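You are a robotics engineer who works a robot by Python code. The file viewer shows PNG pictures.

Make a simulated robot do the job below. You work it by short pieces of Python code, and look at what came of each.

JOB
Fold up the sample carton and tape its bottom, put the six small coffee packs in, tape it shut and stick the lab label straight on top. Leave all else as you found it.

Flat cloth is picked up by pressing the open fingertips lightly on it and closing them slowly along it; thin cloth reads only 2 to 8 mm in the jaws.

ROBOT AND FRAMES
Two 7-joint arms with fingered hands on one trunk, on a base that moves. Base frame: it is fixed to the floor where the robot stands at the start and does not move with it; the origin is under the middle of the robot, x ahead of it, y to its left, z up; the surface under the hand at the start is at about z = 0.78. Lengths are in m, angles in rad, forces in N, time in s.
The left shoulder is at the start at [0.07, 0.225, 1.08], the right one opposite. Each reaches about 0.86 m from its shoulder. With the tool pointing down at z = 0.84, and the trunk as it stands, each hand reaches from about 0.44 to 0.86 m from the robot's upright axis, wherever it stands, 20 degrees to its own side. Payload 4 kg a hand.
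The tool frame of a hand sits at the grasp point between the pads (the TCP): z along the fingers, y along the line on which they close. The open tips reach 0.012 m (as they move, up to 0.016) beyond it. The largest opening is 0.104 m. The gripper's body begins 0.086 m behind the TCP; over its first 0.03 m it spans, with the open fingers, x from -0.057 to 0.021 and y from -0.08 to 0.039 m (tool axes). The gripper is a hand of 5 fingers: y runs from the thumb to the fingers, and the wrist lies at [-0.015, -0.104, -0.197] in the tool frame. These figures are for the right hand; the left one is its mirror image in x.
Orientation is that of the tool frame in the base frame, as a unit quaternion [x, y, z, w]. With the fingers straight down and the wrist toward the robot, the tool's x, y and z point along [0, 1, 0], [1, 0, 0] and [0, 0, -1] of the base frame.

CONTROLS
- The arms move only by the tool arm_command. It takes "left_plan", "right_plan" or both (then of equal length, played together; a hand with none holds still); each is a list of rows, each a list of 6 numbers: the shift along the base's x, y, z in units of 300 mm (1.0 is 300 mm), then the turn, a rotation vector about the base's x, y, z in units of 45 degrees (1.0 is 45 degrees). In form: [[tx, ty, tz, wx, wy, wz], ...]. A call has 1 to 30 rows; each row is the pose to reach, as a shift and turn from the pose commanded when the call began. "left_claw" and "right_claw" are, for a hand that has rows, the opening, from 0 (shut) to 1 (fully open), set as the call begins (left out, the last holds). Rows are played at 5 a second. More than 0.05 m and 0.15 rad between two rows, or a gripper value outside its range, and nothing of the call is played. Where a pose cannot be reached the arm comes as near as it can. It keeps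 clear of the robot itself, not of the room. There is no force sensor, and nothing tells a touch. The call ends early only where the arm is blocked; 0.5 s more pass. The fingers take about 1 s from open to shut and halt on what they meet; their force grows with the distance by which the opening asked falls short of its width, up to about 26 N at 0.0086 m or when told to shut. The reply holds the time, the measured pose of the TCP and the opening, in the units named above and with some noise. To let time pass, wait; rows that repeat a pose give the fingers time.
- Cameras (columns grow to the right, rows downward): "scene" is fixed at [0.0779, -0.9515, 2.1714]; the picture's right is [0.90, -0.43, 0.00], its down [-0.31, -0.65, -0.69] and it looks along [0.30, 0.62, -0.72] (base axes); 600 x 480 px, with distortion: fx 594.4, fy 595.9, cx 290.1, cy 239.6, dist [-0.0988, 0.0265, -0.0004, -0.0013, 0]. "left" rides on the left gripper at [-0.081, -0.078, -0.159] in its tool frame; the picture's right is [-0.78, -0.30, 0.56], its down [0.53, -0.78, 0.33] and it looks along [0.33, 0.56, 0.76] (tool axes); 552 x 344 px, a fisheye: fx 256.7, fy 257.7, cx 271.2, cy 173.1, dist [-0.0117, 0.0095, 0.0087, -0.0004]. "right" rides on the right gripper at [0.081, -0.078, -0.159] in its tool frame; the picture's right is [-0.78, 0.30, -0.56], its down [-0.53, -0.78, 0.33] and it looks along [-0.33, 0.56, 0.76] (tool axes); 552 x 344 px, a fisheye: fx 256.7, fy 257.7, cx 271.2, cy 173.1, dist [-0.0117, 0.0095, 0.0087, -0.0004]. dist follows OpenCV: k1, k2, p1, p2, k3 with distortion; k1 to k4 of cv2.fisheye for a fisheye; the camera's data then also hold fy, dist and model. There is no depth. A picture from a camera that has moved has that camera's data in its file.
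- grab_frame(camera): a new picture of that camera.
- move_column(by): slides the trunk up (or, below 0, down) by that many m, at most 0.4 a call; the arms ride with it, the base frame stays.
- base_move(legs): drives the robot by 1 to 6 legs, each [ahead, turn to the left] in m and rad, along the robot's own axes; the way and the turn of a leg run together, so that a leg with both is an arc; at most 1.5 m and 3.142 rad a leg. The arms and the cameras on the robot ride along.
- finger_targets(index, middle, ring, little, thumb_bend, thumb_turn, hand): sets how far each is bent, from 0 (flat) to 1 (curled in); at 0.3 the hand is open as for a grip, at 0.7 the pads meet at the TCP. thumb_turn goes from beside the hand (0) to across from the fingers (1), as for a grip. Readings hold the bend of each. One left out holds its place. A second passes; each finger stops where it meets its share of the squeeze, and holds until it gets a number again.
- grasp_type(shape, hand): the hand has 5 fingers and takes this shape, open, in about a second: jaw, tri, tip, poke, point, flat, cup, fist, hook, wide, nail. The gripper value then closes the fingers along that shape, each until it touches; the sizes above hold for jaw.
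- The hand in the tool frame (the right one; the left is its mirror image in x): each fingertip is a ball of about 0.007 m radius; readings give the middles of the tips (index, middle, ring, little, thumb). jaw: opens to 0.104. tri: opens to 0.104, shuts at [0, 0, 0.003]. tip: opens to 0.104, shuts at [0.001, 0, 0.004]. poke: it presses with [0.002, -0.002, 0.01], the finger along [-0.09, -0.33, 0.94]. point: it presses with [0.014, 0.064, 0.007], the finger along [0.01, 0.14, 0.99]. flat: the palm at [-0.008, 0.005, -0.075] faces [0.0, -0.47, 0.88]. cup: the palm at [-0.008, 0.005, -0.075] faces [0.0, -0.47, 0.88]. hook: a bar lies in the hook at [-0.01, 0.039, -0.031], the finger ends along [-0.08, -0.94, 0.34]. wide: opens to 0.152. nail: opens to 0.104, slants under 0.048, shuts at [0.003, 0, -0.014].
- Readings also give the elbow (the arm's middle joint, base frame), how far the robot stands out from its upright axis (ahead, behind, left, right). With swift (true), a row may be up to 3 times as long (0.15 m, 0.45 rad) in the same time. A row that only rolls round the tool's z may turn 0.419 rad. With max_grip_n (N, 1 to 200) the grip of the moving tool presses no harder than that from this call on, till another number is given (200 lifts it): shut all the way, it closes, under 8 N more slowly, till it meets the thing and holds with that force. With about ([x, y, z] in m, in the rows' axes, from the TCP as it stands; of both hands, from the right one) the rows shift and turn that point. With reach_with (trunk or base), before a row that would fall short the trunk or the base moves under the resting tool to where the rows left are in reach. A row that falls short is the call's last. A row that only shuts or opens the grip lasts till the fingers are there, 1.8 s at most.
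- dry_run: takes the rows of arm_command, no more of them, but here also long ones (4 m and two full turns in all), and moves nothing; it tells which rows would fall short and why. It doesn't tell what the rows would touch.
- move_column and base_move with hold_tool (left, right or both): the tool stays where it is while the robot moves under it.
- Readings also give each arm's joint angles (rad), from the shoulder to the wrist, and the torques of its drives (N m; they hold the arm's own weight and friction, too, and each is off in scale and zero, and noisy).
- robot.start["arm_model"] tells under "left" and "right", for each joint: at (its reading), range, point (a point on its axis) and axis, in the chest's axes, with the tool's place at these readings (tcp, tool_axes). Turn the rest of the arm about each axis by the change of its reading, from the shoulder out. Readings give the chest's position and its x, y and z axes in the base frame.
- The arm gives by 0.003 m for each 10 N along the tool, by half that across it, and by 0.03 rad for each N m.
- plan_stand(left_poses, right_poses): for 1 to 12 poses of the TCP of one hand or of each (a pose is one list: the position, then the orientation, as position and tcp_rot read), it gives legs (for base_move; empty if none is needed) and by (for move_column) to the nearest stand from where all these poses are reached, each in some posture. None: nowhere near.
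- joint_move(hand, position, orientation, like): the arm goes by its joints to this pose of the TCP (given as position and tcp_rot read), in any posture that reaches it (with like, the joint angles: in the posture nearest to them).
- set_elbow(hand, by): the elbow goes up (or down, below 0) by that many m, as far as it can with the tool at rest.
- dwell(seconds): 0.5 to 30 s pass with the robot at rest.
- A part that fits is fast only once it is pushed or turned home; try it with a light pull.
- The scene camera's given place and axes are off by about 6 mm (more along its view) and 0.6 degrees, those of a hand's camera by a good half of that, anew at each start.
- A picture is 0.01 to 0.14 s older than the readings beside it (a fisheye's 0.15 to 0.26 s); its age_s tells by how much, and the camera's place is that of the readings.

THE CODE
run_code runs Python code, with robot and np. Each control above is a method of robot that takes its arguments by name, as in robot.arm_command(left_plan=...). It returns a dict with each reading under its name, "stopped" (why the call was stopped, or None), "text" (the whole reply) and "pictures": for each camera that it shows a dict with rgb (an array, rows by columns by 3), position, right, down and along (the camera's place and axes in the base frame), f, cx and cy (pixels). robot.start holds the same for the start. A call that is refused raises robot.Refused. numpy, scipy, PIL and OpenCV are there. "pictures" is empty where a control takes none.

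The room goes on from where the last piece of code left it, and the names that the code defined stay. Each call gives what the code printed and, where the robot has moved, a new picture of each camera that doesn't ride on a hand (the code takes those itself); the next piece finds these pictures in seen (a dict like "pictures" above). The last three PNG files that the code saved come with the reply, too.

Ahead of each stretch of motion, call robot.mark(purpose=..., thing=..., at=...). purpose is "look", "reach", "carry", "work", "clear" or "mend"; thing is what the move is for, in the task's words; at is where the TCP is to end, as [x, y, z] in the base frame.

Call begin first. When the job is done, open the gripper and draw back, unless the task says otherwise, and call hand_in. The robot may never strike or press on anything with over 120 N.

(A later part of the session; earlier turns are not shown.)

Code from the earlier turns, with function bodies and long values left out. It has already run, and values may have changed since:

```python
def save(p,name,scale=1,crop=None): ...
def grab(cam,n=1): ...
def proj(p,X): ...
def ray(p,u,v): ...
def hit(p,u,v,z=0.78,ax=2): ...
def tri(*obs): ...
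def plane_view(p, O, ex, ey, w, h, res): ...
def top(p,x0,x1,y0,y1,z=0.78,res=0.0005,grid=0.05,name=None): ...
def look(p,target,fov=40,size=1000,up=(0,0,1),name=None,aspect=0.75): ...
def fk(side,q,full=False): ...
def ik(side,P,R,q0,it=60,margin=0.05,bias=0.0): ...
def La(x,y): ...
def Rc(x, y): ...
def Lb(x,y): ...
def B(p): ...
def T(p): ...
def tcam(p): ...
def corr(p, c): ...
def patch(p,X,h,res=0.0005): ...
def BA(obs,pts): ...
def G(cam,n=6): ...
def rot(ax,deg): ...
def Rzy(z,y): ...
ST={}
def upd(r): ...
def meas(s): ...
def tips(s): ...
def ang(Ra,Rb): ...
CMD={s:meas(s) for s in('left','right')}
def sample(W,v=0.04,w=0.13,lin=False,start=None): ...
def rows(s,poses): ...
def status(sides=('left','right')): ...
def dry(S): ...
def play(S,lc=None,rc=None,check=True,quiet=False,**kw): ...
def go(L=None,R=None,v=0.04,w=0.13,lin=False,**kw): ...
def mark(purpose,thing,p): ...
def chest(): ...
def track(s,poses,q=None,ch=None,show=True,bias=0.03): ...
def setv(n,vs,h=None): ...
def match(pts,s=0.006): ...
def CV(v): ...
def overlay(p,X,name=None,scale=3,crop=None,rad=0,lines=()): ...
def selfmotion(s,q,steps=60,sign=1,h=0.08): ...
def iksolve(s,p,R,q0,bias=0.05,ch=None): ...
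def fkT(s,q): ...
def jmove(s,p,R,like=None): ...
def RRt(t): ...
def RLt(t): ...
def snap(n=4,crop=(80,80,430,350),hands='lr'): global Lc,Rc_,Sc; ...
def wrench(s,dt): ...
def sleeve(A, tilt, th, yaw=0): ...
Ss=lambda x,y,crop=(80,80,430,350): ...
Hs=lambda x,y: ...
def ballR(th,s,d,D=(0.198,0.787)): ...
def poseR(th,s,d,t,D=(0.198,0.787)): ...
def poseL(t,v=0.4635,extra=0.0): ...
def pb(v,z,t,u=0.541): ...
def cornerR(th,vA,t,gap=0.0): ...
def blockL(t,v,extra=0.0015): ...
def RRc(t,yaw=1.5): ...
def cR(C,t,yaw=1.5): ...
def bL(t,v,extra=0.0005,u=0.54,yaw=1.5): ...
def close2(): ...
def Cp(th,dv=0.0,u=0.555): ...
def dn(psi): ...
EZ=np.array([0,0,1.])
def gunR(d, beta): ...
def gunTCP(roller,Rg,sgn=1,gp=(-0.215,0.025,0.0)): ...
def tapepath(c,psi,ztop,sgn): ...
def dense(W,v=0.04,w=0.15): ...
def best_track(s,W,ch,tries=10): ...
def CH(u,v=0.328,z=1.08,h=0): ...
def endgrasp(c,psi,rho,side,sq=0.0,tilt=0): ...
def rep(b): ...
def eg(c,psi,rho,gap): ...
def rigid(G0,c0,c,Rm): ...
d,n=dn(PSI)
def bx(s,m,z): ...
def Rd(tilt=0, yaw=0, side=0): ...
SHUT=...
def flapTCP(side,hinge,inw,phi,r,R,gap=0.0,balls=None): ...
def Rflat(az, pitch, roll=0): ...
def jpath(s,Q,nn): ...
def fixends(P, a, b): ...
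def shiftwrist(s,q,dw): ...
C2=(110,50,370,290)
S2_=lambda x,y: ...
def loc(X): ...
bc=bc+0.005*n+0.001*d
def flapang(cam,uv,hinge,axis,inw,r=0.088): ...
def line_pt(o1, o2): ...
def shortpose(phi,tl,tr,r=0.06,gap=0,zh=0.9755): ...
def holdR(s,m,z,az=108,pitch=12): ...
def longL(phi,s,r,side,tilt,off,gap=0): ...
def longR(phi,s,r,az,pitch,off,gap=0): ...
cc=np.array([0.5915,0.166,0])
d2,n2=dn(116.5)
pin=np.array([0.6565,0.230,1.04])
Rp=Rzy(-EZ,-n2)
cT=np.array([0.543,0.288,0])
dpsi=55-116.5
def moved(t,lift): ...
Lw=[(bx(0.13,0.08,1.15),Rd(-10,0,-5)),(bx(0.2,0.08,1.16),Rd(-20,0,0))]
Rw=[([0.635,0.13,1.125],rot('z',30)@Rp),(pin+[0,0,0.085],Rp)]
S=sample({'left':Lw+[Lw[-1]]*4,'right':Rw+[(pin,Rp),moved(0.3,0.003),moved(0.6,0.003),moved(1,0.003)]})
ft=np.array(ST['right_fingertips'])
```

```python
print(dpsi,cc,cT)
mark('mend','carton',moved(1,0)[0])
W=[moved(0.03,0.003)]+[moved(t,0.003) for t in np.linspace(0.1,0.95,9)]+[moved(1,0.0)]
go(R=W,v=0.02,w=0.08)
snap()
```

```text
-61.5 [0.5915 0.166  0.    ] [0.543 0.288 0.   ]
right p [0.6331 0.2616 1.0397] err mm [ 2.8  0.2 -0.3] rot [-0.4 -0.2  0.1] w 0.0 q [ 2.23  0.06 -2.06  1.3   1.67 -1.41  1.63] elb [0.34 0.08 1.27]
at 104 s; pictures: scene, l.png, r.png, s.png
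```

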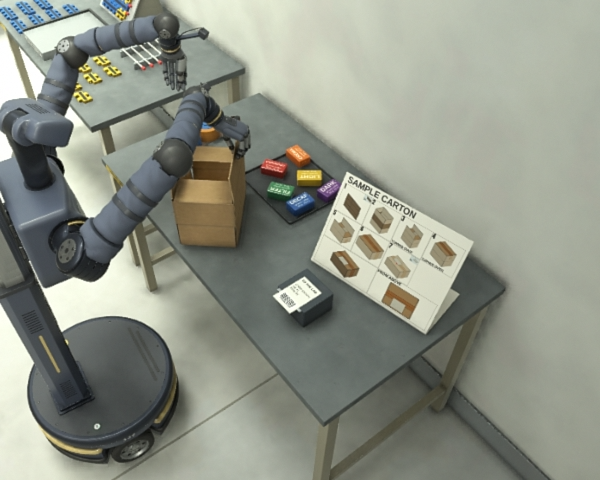

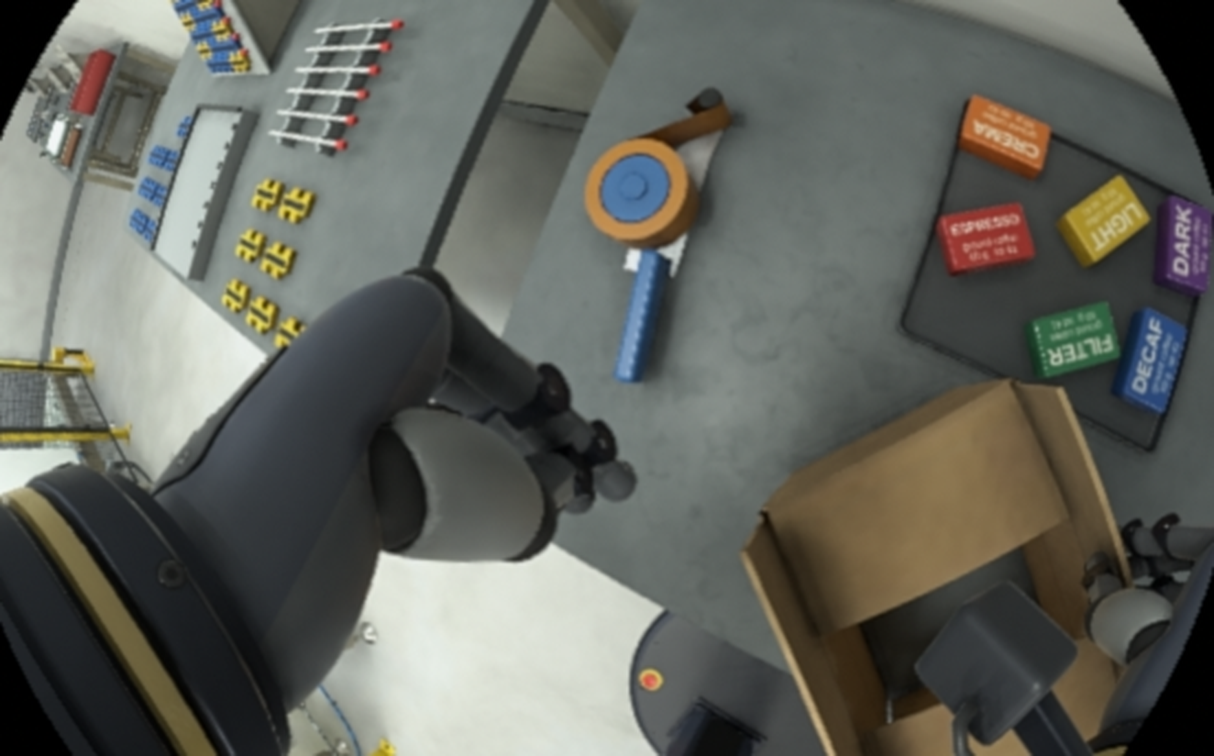

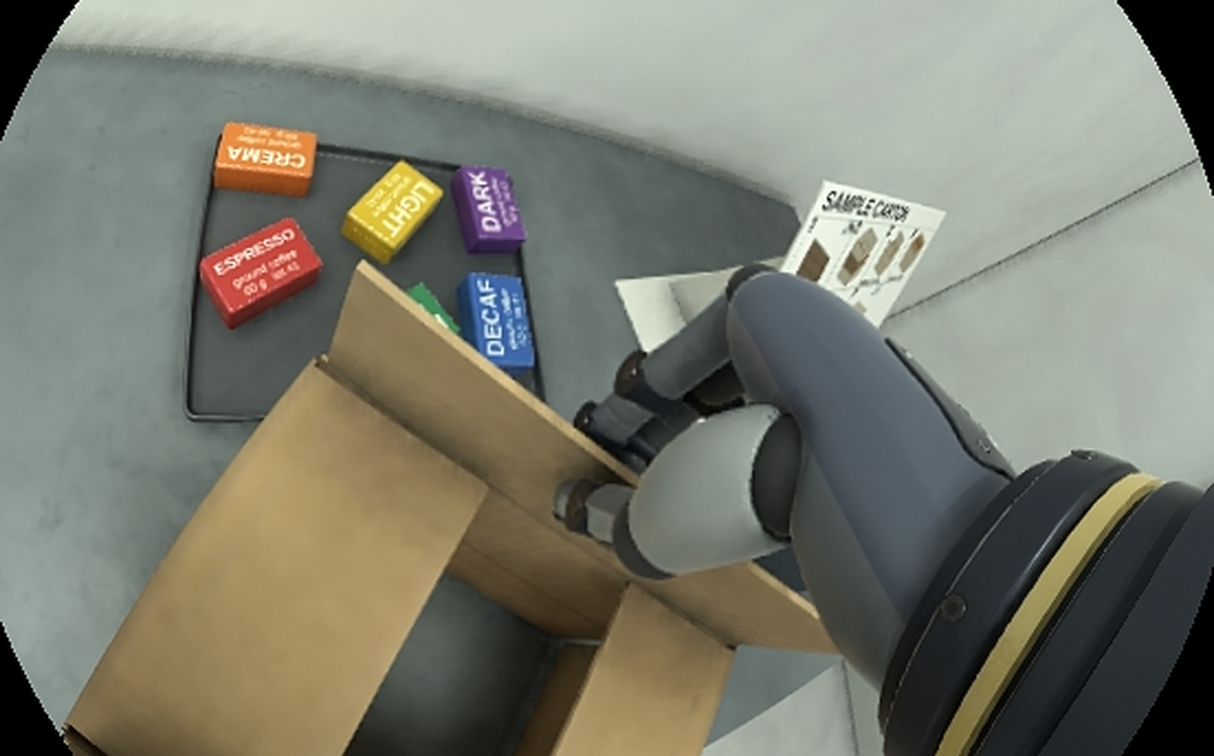

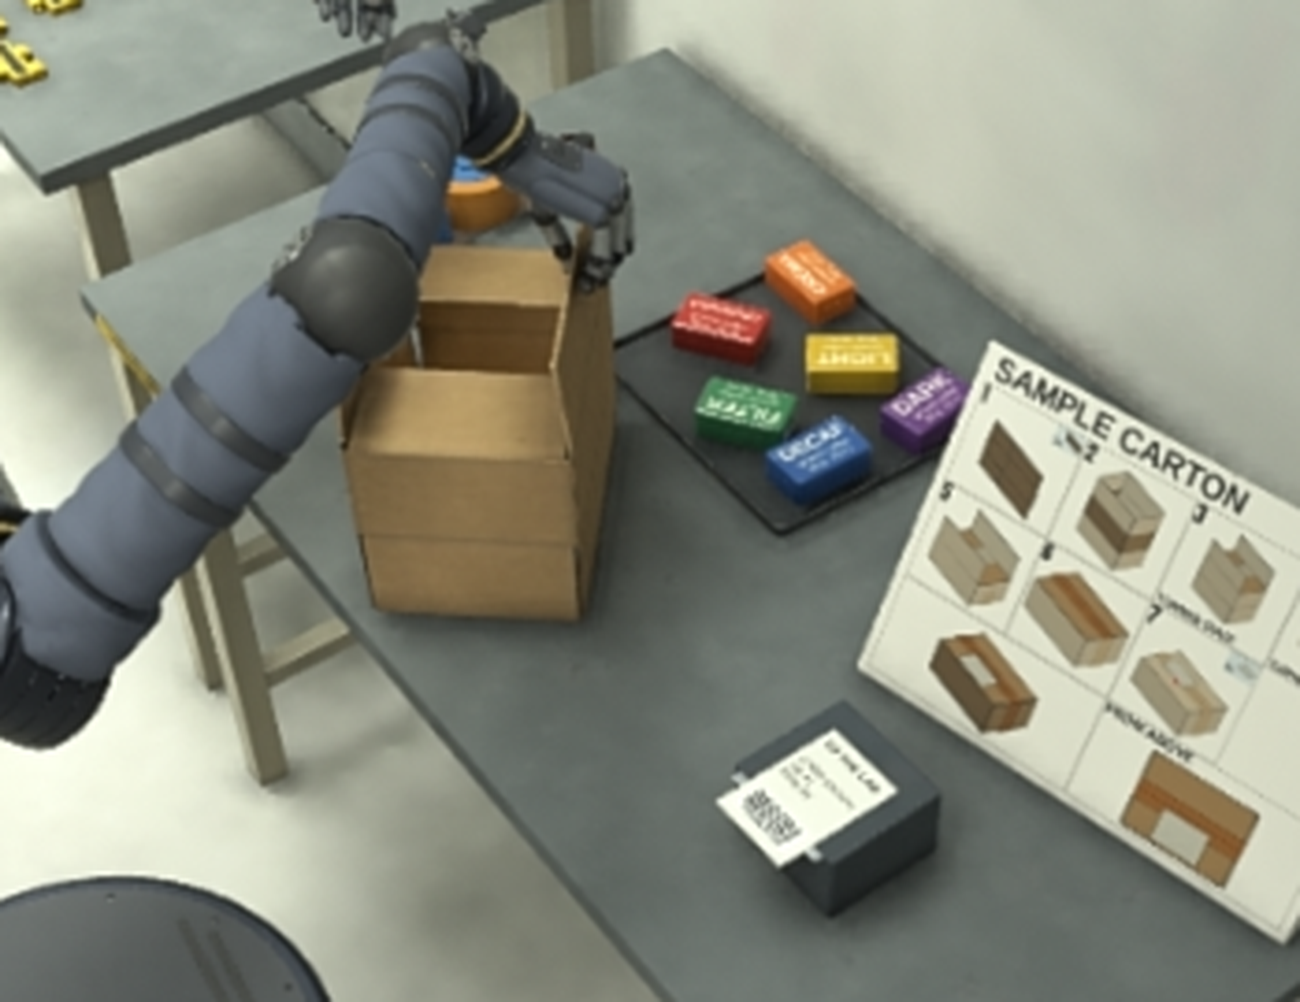

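```python
p,R=CMD['right']
mark('clear','carton',p+[0,0,0.07])
go(R=[(p,R),(p,R),(p,R)],lin=True,rc=0.35,max_grip_n=200,quiet=True)
go(R=[(p+[0,0,0.07],R)],v=0.035)
snap()
```

```text
right p [0.6318 0.2631 1.1112] err mm [1.6 1.7 1.2] rot [-0.3  0.1  0.3] w 0.0376 q [ 2.28  0.03 -1.98  1.14  1.72 -1.52  1.49] elb [0.33 0.08 1.29]
at 106 s; pictures: scene, l.png, r.png, s.png
```

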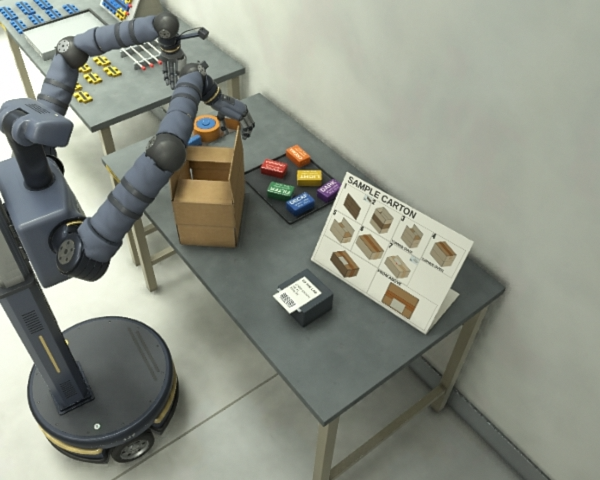

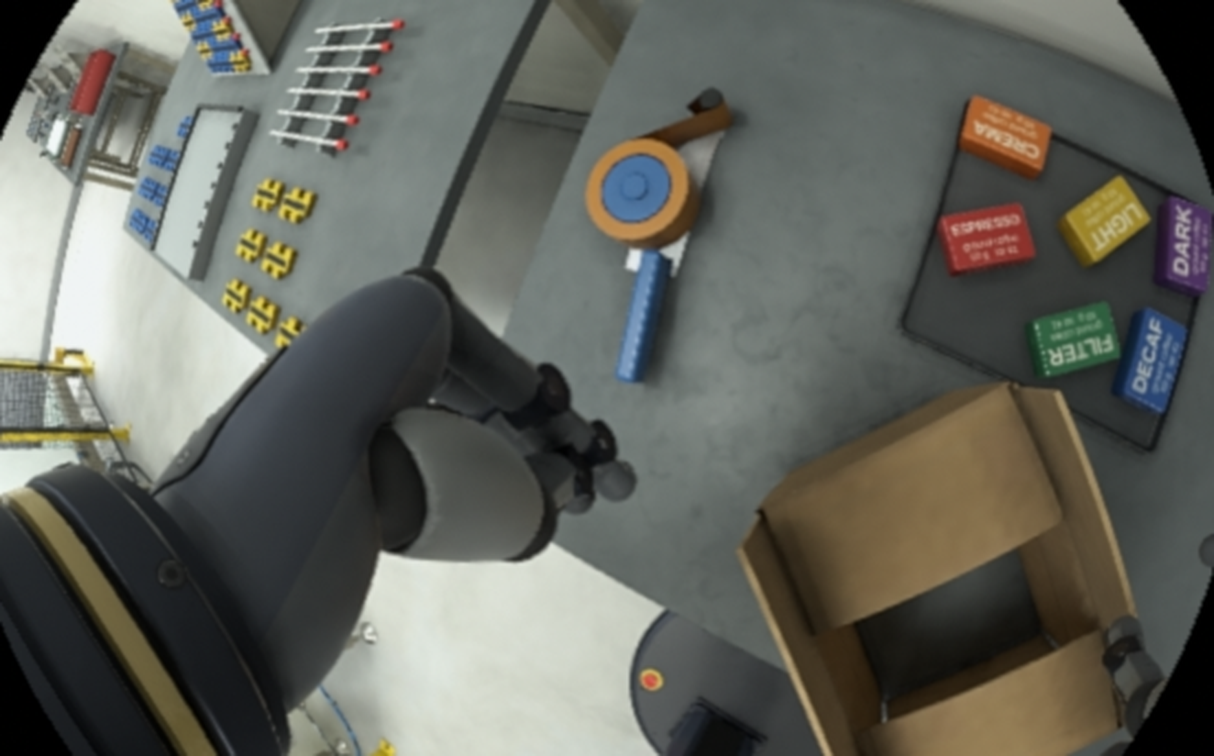

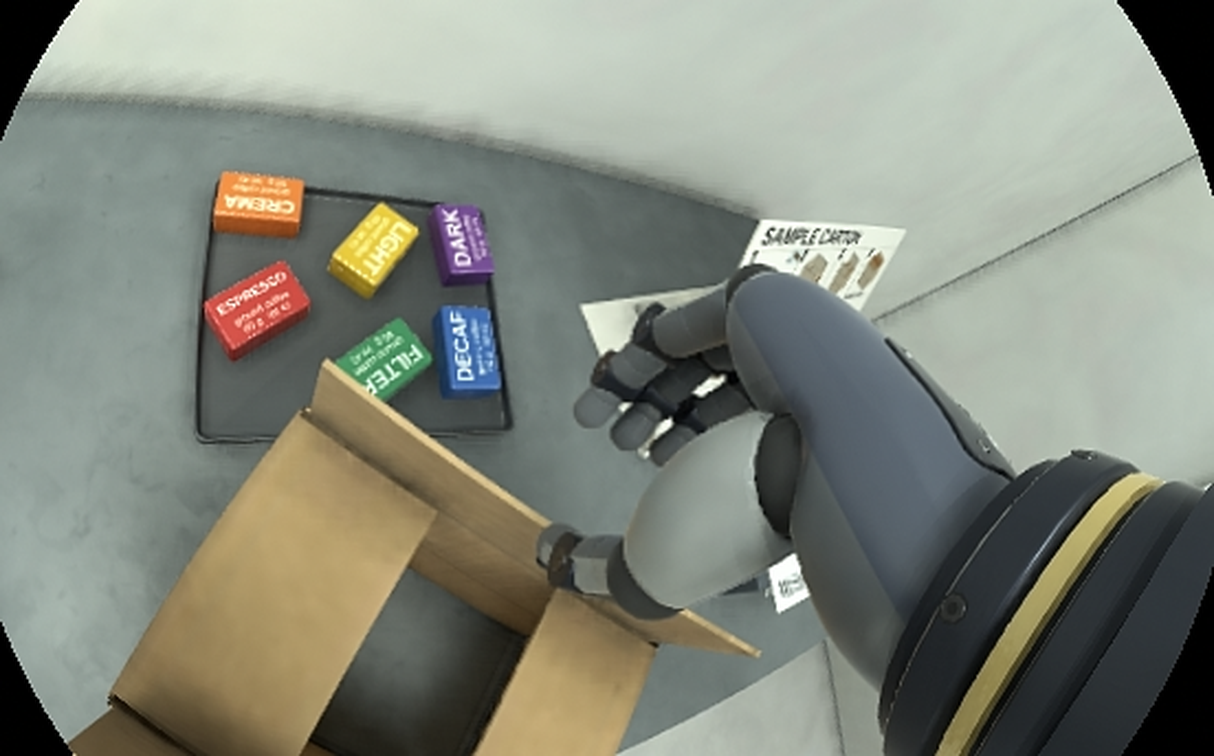

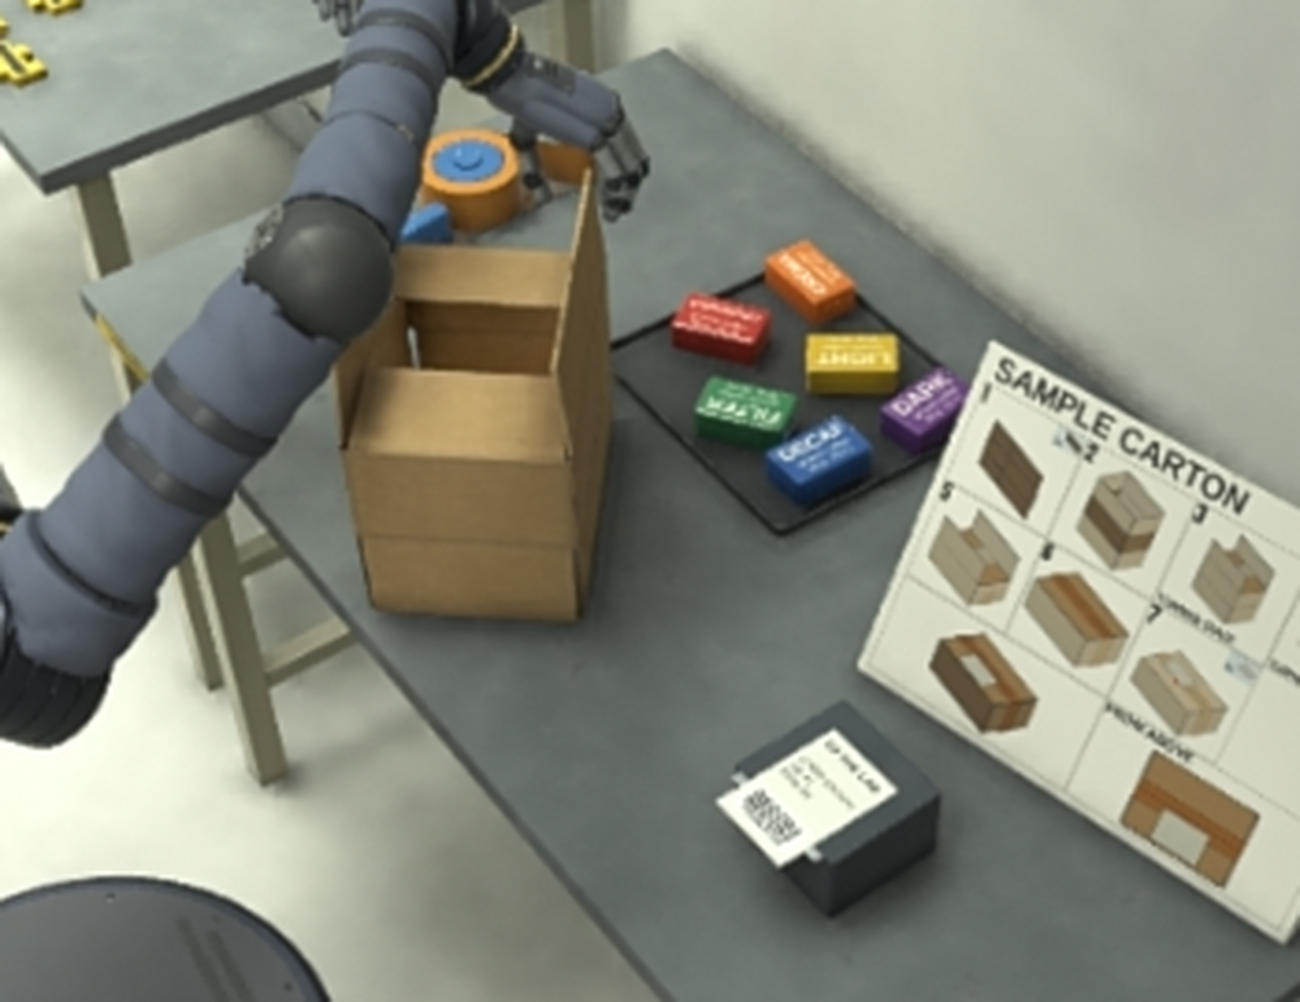

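```python
print(C2)
pts={'far-left hinge L':hit(Lc,*Hs(762,514),0.977),'far-right hinge L':hit(Lc,*Hs(1011,385),0.977),
'far-left hinge R':hit(Rc_,*Hs(112,698),0.977),'far-right hinge R':hit(Rc_,*Hs(304,412),0.977),'near-right hinge R':hit(Rc_,*Hs(657,646),0.977),
'near-left hinge S':hit(Sc,*S2_(347,452),0.977),'near-right S':hit(Sc,*S2_(568,458),0.977),'near-left foot S':hit(Sc,*S2_(372,609),0.782),'near-right foot S':hit(Sc,*S2_(580,619),0.782)}
for k,v in pts.items(): print(k,np.round(v,4),loc(v))
print('tri far-left',tri((Lc,*Hs(762,514)),(Rc_,*Hs(112,698))))
print('tri far-right',tri((Lc,*Hs(1011,385)),(Rc_,*Hs(304,412))))
print('tri flap top far-right',tri((Lc,*Hs(1058,391)),(Rc_,*Hs(327,361)),(Sc,*S2_(589,172))))
print('short far tip right',tri((Lc,*Hs(1062,522)),(Rc_,*Hs(435,512)),(Sc,*S2_(560,307))))
print('short near tip right',tri((Lc,*Hs(1101,630)),(Rc_,*Hs(556,588)),(Sc,*S2_(552,375))))
print(bc,d,n)
```

```text
(110, 50, 370, 290)
far-left hinge L [0.5597 0.4571 0.977 ] [0.1479 0.0809 0.977 ]
far-right hinge L [0.697  0.3412 0.977 ] [ 0.1318 -0.0981  0.977 ]
far-left hinge R [0.5619 0.4584 0.977 ] [0.1503 0.0798 0.977 ]
far-right hinge R [0.6975 0.3414 0.977 ] [ 0.1323 -0.0984  0.977 ]
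near-right hinge R [0.53   0.1415 0.977 ] [-0.1276 -0.0758  0.977 ]
near-left hinge S [0.553  0.4954 0.977 ] [0.1755 0.1084 0.977 ]
near-right S [0.6659 0.4045 0.977 ] [ 0.1658 -0.0363  0.977 ]
near-left foot S [0.5849 0.5608 0.782 ] [0.2474 0.1197 0.782 ]
near-right foot S [0.6992 0.4633 0.782 ] [ 0.2331 -0.0298  0.782 ]
tri far-left (array([0.5625, 0.4564, 0.9853]), [0.0009, 0.0009])
tri far-right (array([0.6968, 0.3418, 0.9793]), [0.0001, 0.0001])
tri flap top far-right (array([0.663 , 0.3742, 1.1946]), [0.0143, 0.0232, 0.0169])
short far tip right (array([0.6312, 0.3402, 1.1426]), [0.0107, 0.0114, 0.0019])
short near tip right (array([0.6027, 0.3008, 1.1309]), [0.007, 0.006, 0.0024])
[0.5411 0.2895 0.    ] [0.5736 0.8192 0.    ] [-0.8192  0.5736  0.    ]
at 106 s; pictures: none, as the robot has not moved
```

```python
C1=(80,80,430,350)
S1_=lambda x,y:Ss(x,y,C1)
from scipy.optimize import least_squares
def fitbox(obs,x0=None):
    # obs: (cam,(u,v),(s,m,z))
    x0=x0 if x0 is not None else [bc[0],bc[1],np.degrees(np.arctan2(d[1],d[0]))]
    def res(x):
        dd,nn=dn(x[2]);r=[]
        for cam,uv,(s,m,z) in obs:
            X=np.array([x[0],x[1],0])+s*dd+m*nn+z*EZ;ry=ray(cam,*uv);ry=ry/np.linalg.norm(ry);w=X-cam['position'];r+=list(w-(w@ry)*ry)
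        return np.array(r)
    o=least_squares(res,x0);print('fit',o.x.round(4),'res mm',(np.linalg.norm(o.fun.reshape(-1,3),axis=1)*1000).round(1));return o.x
x=fitbox([(Lc,Hs(762,514),(0.1315,0.090,0.978)),(Lc,Hs(1011,385),(0.1315,-0.090,0.978)),(Rc_,Hs(112,698),(0.1315,0.090,0.978)),(Rc_,Hs(304,412),(0.1315,-0.090,0.978)),(Rc_,Hs(657,646),(-0.1315,-0.090,0.978)),
 (Sc,S1_(347,452),(-0.1315,0.090,0.978)),(Sc,S1_(568,458),(-0.1315,-0.090,0.978)),(Sc,S1_(372,609),(-0.133,0.090,0.782)),(Sc,S1_(580,619),(-0.133,-0.090,0.782))])
bc=np.array([x[0],x[1],0]);d,n=dn(x[2])
for nm,o in {'flap top far-right':((Lc,*Hs(1058,391)),(Rc_,*Hs(327,361)),(Sc,*S1_(589,172))),'short far tip right':((Lc,*Hs(1062,522)),(Rc_,*Hs(435,512)),(Sc,*S1_(560,307))),'short near tip right':((Lc,*Hs(1101,630)),(Rc_,*Hs(556,588)),(Sc,*S1_(552,375)))}.items():
    X,e=tri(*o);print(nm,loc(X),e)
print('left flap top far corner',flapang(Lc,Hs(739,551),bx(0,0.09,0.9785),d,-n))
```

```text
fit [ 0.5461  0.3    50.0779] res mm [2.2 3.1 0.8 2.7 0.9 5.1 1.1 6.8 6.8]
flap top far-right [ 0.1246 -0.0835  1.0656] [0.001, 0.0015, 0.0023]
short far tip right [ 0.0401 -0.0762  0.993 ] [0.0059, 0.0077, 0.0135]
short near tip right [-0.0424 -0.0797  0.9893] [0.0073, 0.0066, 0.0137]
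left flap top far corner 0.2
at 106 s; pictures: none, as the robot has not moved
```

```python
print(SHUT);print(np.array(ST['left_fingertips']))
def shortpose(phi,tl,tr,r=0.06,gap=0,zh=0.9755):
    return flapTCP('left',bx(0.1315,-0.005,zh),-d,phi,r,Rd(tl),gap,TL),flapTCP('right',bx(-0.1315,0.005,zh),d,phi,r,Rd(tr),gap,TR)
TL=np.array(ST['left_fingertips']);TR=TL*[-1,1,1]
seq=[(84,0,0,0.06,0.10),(84,0,0,0.06,0.015),(100,0,0,0.06,0),(120,2,-2,0.06,0),(142,5,-5,0.062,0)]
WL=[];WR=[]
for a in seq:
    l,r=shortpose(*a);WL.append(l);WR.append(r);print(loc(l[0]),loc(r[0]))
S=sample({'left':WL,'right':WR},0.04,0.13)
print(len(S['left']));print(dry(S))
```

```text
{'right': array([[ 0.006,  0.007,  0.004],
       [-0.011,  0.007,  0.004],
       [-0.027,  0.008,  0.   ],
       [-0.042,  0.01 , -0.012],
       [ 0.   , -0.008,  0.003]]), 'left': array([[-0.006,  0.007,  0.004],
       [ 0.011,  0.007,  0.004],
       [ 0.027,  0.008,  0.   ],
       [ 0.042,  0.01 , -0.012],
       [-0.   , -0.008,  0.003]])}
[[-0.0063 -0.0032  0.0024]
 [ 0.0108  0.0006  0.003 ]
 [ 0.0268  0.0039 -0.0004]
 [ 0.0422  0.0063 -0.0121]
 [ 0.0013  0.0104 -0.0043]]
[ 0.0835 -0.005   1.0926] [-0.0835  0.005   1.0927]
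[ 0.0746 -0.005   1.008 ] [-0.0746  0.005   1.0082]
[ 0.0704 -0.005   0.9765] [-0.0704  0.005   0.9763]
[ 0.0738 -0.005   0.9554] [-0.0735  0.005   0.956 ]
[ 0.0829 -0.005   0.9348] [-0.0835  0.005   0.9343]
16
every row is in reach
left fingertips at the last pose, as now bent (base frame): [[0.521, 0.468, 0.932], [0.508, 0.479, 0.932], [0.496, 0.489, 0.935], [0.483, 0.497, 0.947], [0.522, 0.483, 0.939]]
right fingertips at the last pose, as now bent (base frame): [[0.439, 0.356, 0.928], [0.454, 0.348, 0.928], [0.469, 0.342, 0.931], [0.483, 0.337, 0.943], [0.419, 0.309, 0.933]]
at 106 s; pictures: scene
```

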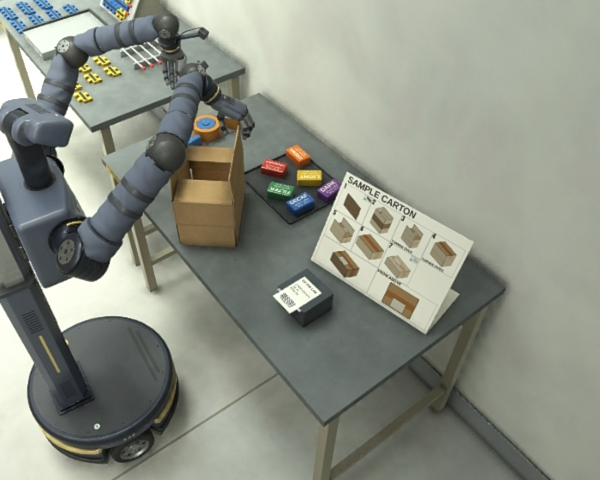

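```python
def shortpose(phi,tl,tr,r=0.06,gap=0,zh=0.9755):
    return flapTCP('left',bx(0.1315,-0.005,zh),-d,phi,r,Rd(tl,0,-8),gap,TL),flapTCP('right',bx(-0.1315,0.005,zh),d,phi,r,Rd(tr),gap,TR)
seq=[(84,0,0,0.06,0.105),(84,0,0,0.06,0.015),(100,0,0,0.06,0),(120,0,-2,0.06,0),(142,2,-5,0.062,0)]
WL=[];WR=[]
for a in seq:
    l,r=shortpose(*a);WL.append(l);WR.append(r)
mark('work','short bottom flaps',WL[-1][0])
go(L=WL,R=WR,v=[0.04,0.04,0.02,0.015,0.012],rc=0)
print(loc(tips('left')));print(loc(tips('right')))
snap()
```

```text
left p [0.599  0.3576 0.9389] err mm [-3.8 -2.5  3.7] rot [-0.2 -0.2 -0.2] w 0.0 q [ 2.09  0.22 -2.08  1.67  1.46 -1.53  2.36] elb [0.4  0.57 1.23]
right p [0.4881 0.2387 0.9361] err mm [-0.5 -0.5  1.8] rot [-0.  -0.7  0.2] w 0.0 q [ 1.96  0.67 -1.84  1.99  1.63 -0.9   0.38] elb [ 0.31 -0.11  1.18]
[[ 0.075  -0.0103  0.9373]
 [ 0.0782  0.0079  0.9347]
 [ 0.082   0.0229  0.9356]
 [ 0.0841  0.0398  0.945 ]
 [ 0.0883 -0.0018  0.9433]]
[[-0.0841  0.0112  0.9331]
 [-0.0816 -0.0055  0.9329]
 [-0.0832 -0.0223  0.9357]
 [-0.0812 -0.0382  0.9486]
 [-0.0805  0.003   0.9366]]
at 111 s; pictures: scene, l.png, r.png, s.png
```

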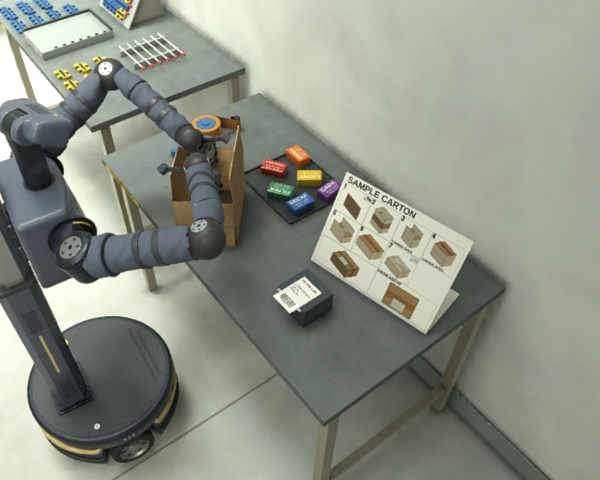

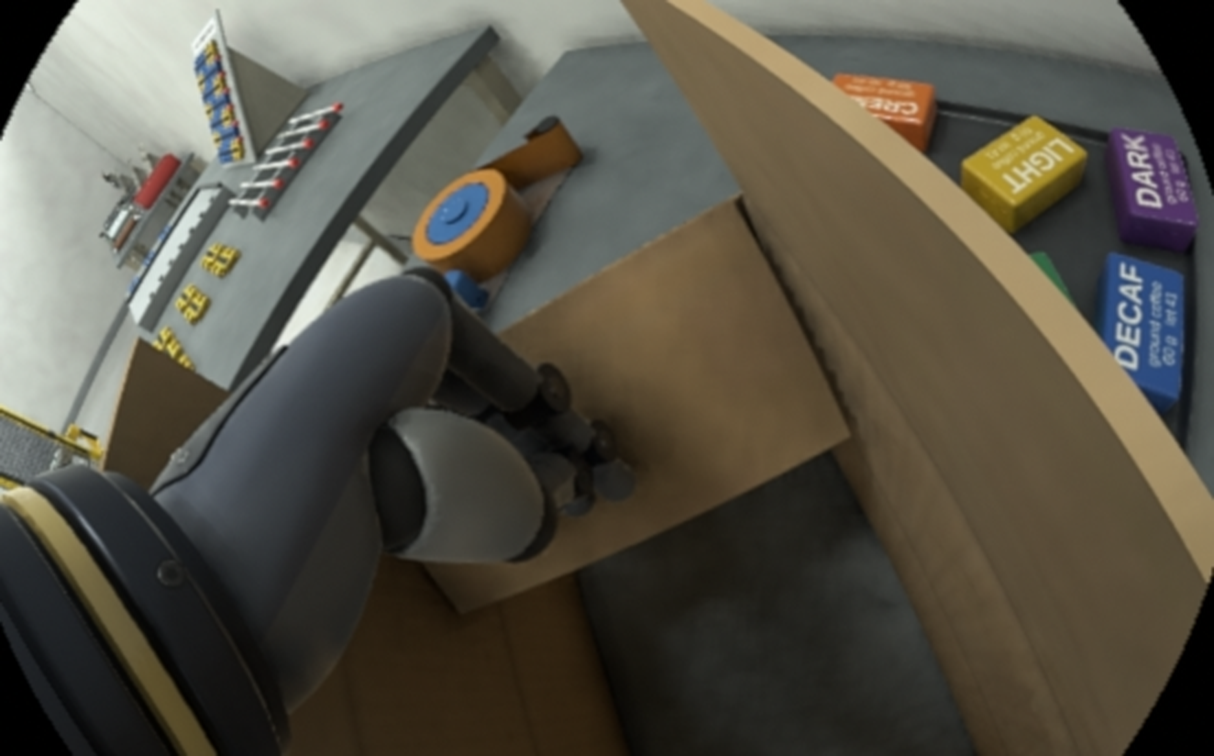

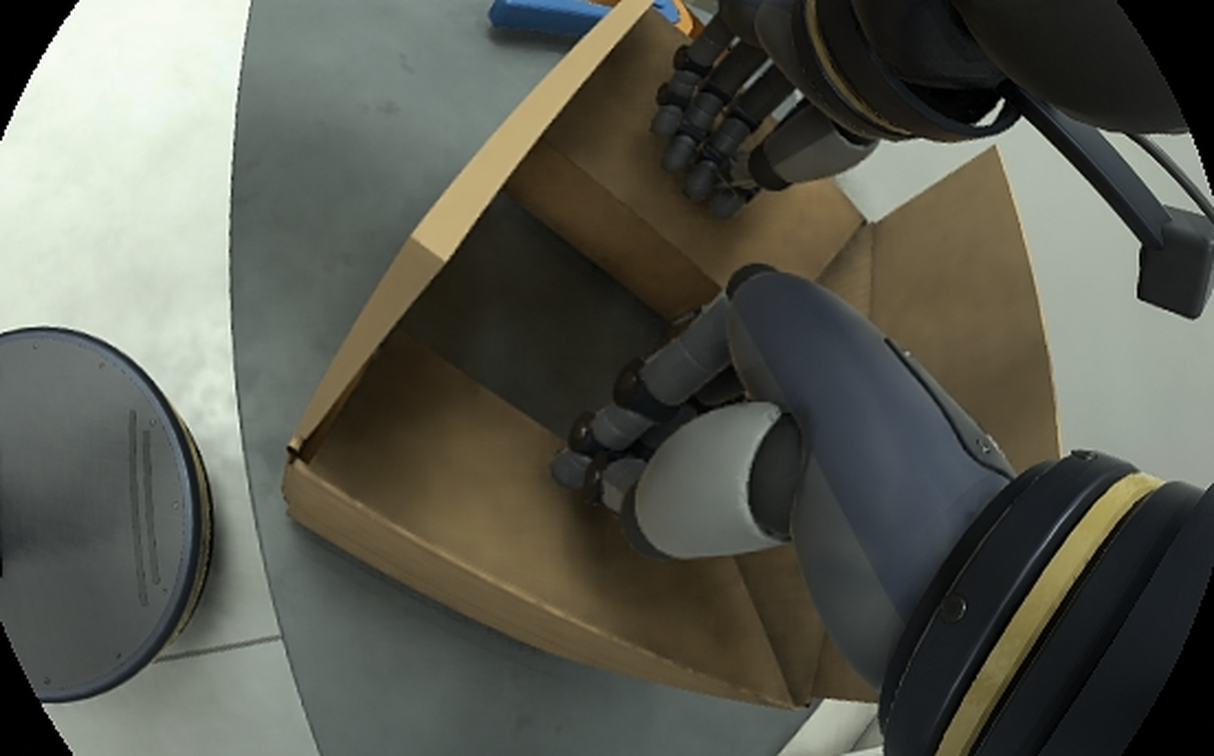

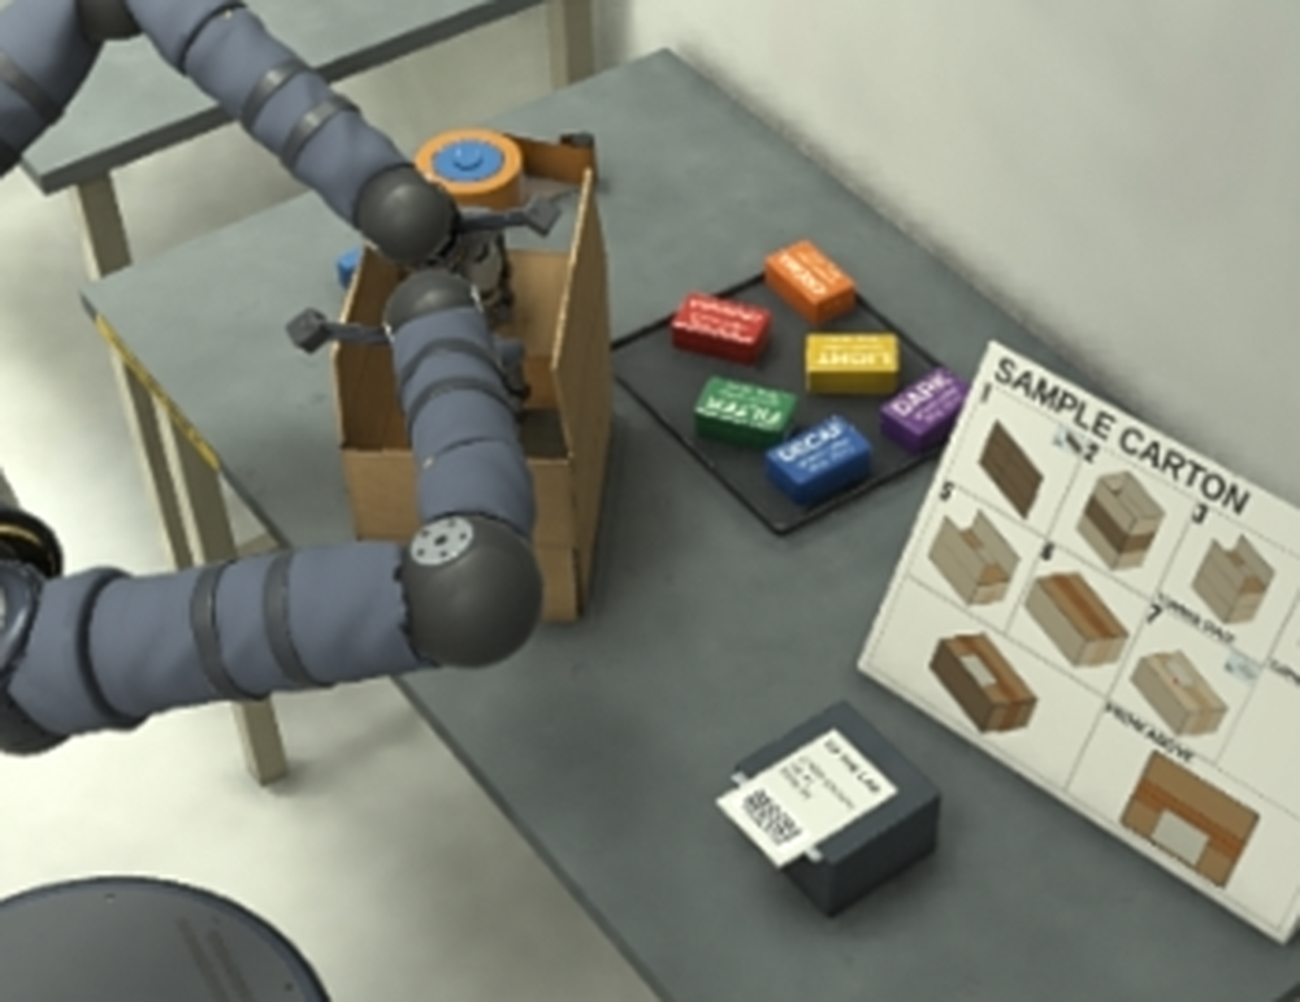

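```python
print('far',flapang(Lc,Hs(848,436),bx(0.1315,0,0.9755),n,-d),flapang(Lc,Hs(460,613),bx(0.1315,0,0.9755),n,-d),flapang(Rc_,Hs(620,205),bx(0.1315,0,0.9755),n,-d))
print('near',flapang(Rc_,Hs(403,331),bx(-0.1315,0,0.9755),n,d),flapang(Rc_,Hs(540,423),bx(-0.1315,0,0.9755),n,d))
print(loc(hit(Lc,*Hs(741,198),0.977)),loc(hit(Rc_,*Hs(296,457),0.977)),loc(hit(Rc_,*Hs(800,708),0.977)),loc(hit(Rc_,*Hs(870,222),0.977)))
print({k:np.round(v,2) for k,v in ST.items() if 'torq' in k})
```

```text
far 119.5 128.5 137.8
near -2.8 -2.8
[ 0.1246 -0.0892  0.977 ] [-0.1361  0.0891  0.977 ] [-0.1391 -0.0927  0.977 ] [ 0.1262 -0.0919  0.977 ]
{'left_joint torques': array([10.97,  1.19,  2.01, -2.04, -0.33, -0.31,  0.09]), 'right_joint torques': array([13.17, -1.05,  5.94, -2.32,  0.13, -0.18,  0.15])}
at 111 s; pictures: none, as the robot has not moved
```

```python
def hitm(cam,uv,m):
    ry=ray(cam,*uv);o=cam['position'];t=(m-(o-bc)@n)/(ry@n);return o+t*ry
def hits(cam,uv,s):
    ry=ray(cam,*uv);o=cam['position'];t=(s-(o-bc)@d)/(ry@d);return o+t*ry
print(loc(hitm(Lc,Hs(460,613),0.086)),loc(hitm(Lc,Hs(848,436),-0.086)))
# far flap edge: planes of both cameras
def edge2(cA,a1,a2,cB,b1,b2):
    nA=np.cross(ray(cA,*a1),ray(cA,*a2));nB=np.cross(ray(cB,*b1),ray(cB,*b2));dr=np.cross(nA,nB);dr/=np.linalg.norm(dr)
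    X=np.linalg.solve(np.array([nA,nB,dr]),[nA@cA['position'],nB@cB['position'],dr@bx(0,0,0.95)]);return X,dr
X,dr=edge2(Lc,Hs(460,613),Hs(848,436),Rc_,Hs(540,140),Hs(720,287));print(loc(X),dr@np.array([d,n,EZ]).T,np.degrees(np.arctan2(0.125-loc(X)[0],loc(X)[2]-0.9755)))
def flapang2(cam,uv,hinge,axis,inw,r=0.088,lo=60,hi=175):
    ph=np.arange(lo,hi,0.25);a=np.radians(ph);P=hinge+r*(np.cos(a)[:,None]*EZ+np.sin(a)[:,None]*inw);ry=ray(cam,*uv);w=np.cross(ry,axis);e=abs((P-cam['position'])@w)/np.linalg.norm(w);return ph[e.argmin()],e.min().round(4)
print(flapang2(Rc_,Hs(403,331),bx(-0.1375,0,0.9755),n,d),flapang2(Rc_,Hs(540,423),bx(-0.1375,0,0.9755),n,d),flapang2(Rc_,Hs(620,205),bx(0.1255,0,0.9755),n,-d))
```

```text
[0.0637 0.086  0.9176] [ 0.0667 -0.086   0.899 ]
[ 0.0656 -0.0035  0.9071] [-0.0331 -0.9989  0.0321] 139.02826366648517
(np.float64(129.5), np.float64(0.0001)) (np.float64(129.75), np.float64(0.0)) (np.float64(137.75), np.float64(0.004))
at 111 s; pictures: none, as the robot has not moved
```

```python
pR,RR=CMD['right'];pL,RL=CMD['left']
R2=Rd(-7)
mark('work','short bottom flaps',pR-0.011*d-0.004*EZ)
go(R=[(pR-0.011*d-0.004*EZ,R2)],v=0.006)
Rc_=G('right',2);save(Rc_,'r.png',2.2)
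print(loc(tips('right')))
```

```text
right p [0.4858 0.2352 0.936 ] err mm [4.3 4.4 5.7] rot [ 0.6 -1.3  0.1] w 0.0 q [ 1.96  0.67 -1.84  2.    1.64 -0.92  0.37] elb [ 0.3  -0.12  1.18]
[[-0.0882  0.0118  0.9318]
 [-0.0839 -0.0062  0.9308]
 [-0.0882 -0.0224  0.9356]
 [-0.0851 -0.0387  0.9485]
 [-0.0846  0.0032  0.9353]]
at 112 s; pictures: scene, r.png
```

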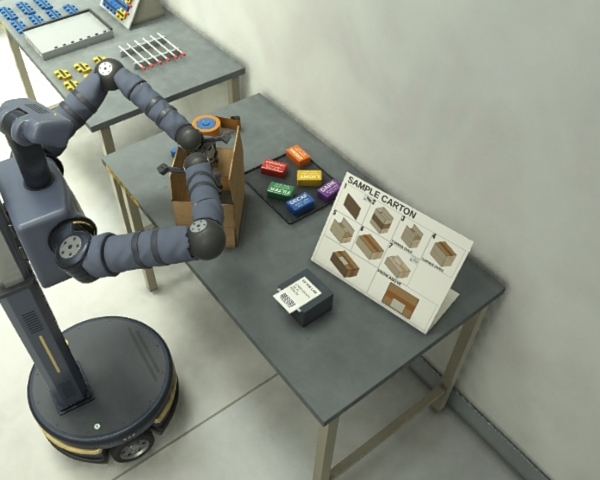

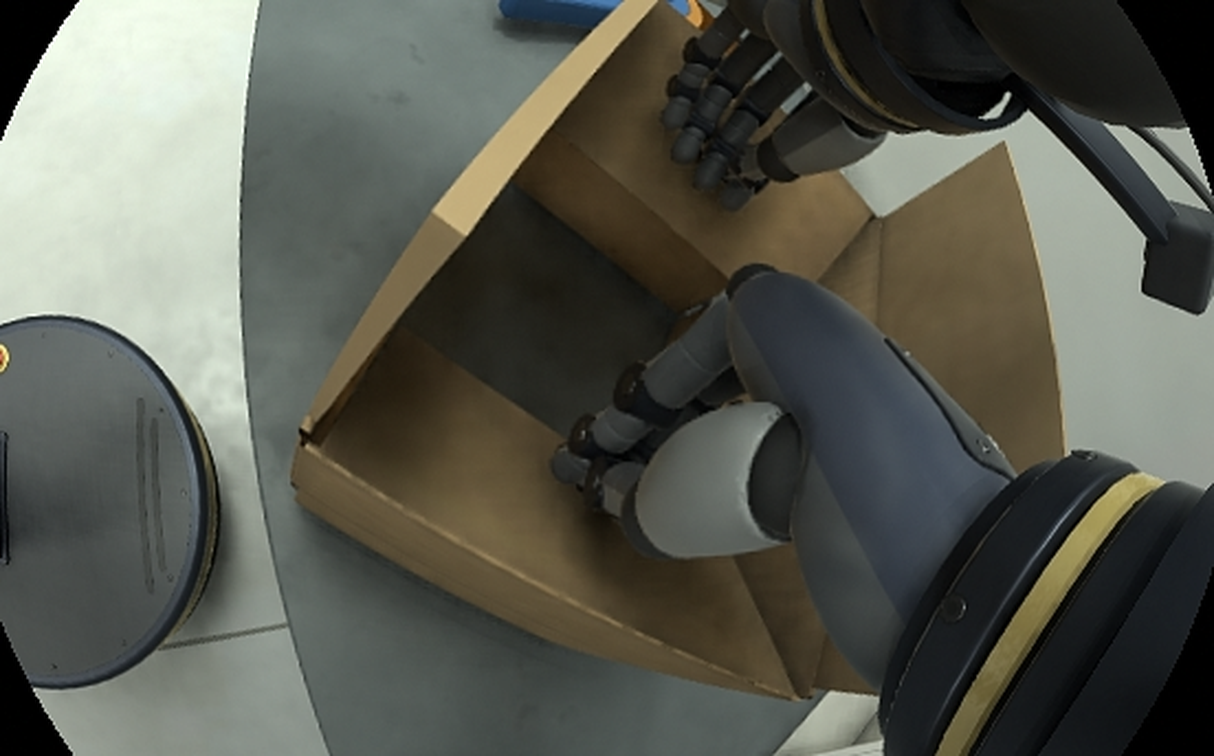

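```python
print(flapang2(Rc_,Hs(402,326),bx(-0.1375,0,0.9755),n,d))
seq=[(132,0,-4,0.062,0),(115,0,-2,0.06,0),(92,0,0,0.06,0.004),(84,0,0,0.06,0.04),(84,0,0,0.06,0.105)]
WL=[];WR=[]
for a in seq:
    l,r=shortpose(*a);WL.append(l);WR.append(r)
mark('clear','short bottom flaps',WL[-1][0])
go(L=WL,R=WR,v=[0.008,0.015,0.02,0.035,0.04])
snap()
```

```text
(np.float64(132.25), np.float64(0.0001))
left p [0.6    0.3612 1.097 ] err mm [-3.9 -0.1 -2. ] rot [0.  0.1 0.3] w 0.0 q [ 2.29  0.25 -1.93  1.46  1.64 -1.71  2.05] elb [0.36 0.59 1.29]
right p [0.4899 0.2373 1.0986] err mm [ 1.6 -1.5  0.9] rot [ 0.  -0.3  0.3] w 0.0 q [ 2.17  0.68 -1.64  1.82  1.96 -1.11  0.23] elb [ 0.28 -0.11  1.23]
at 115 s; pictures: scene, l.png, r.png, s.png
```

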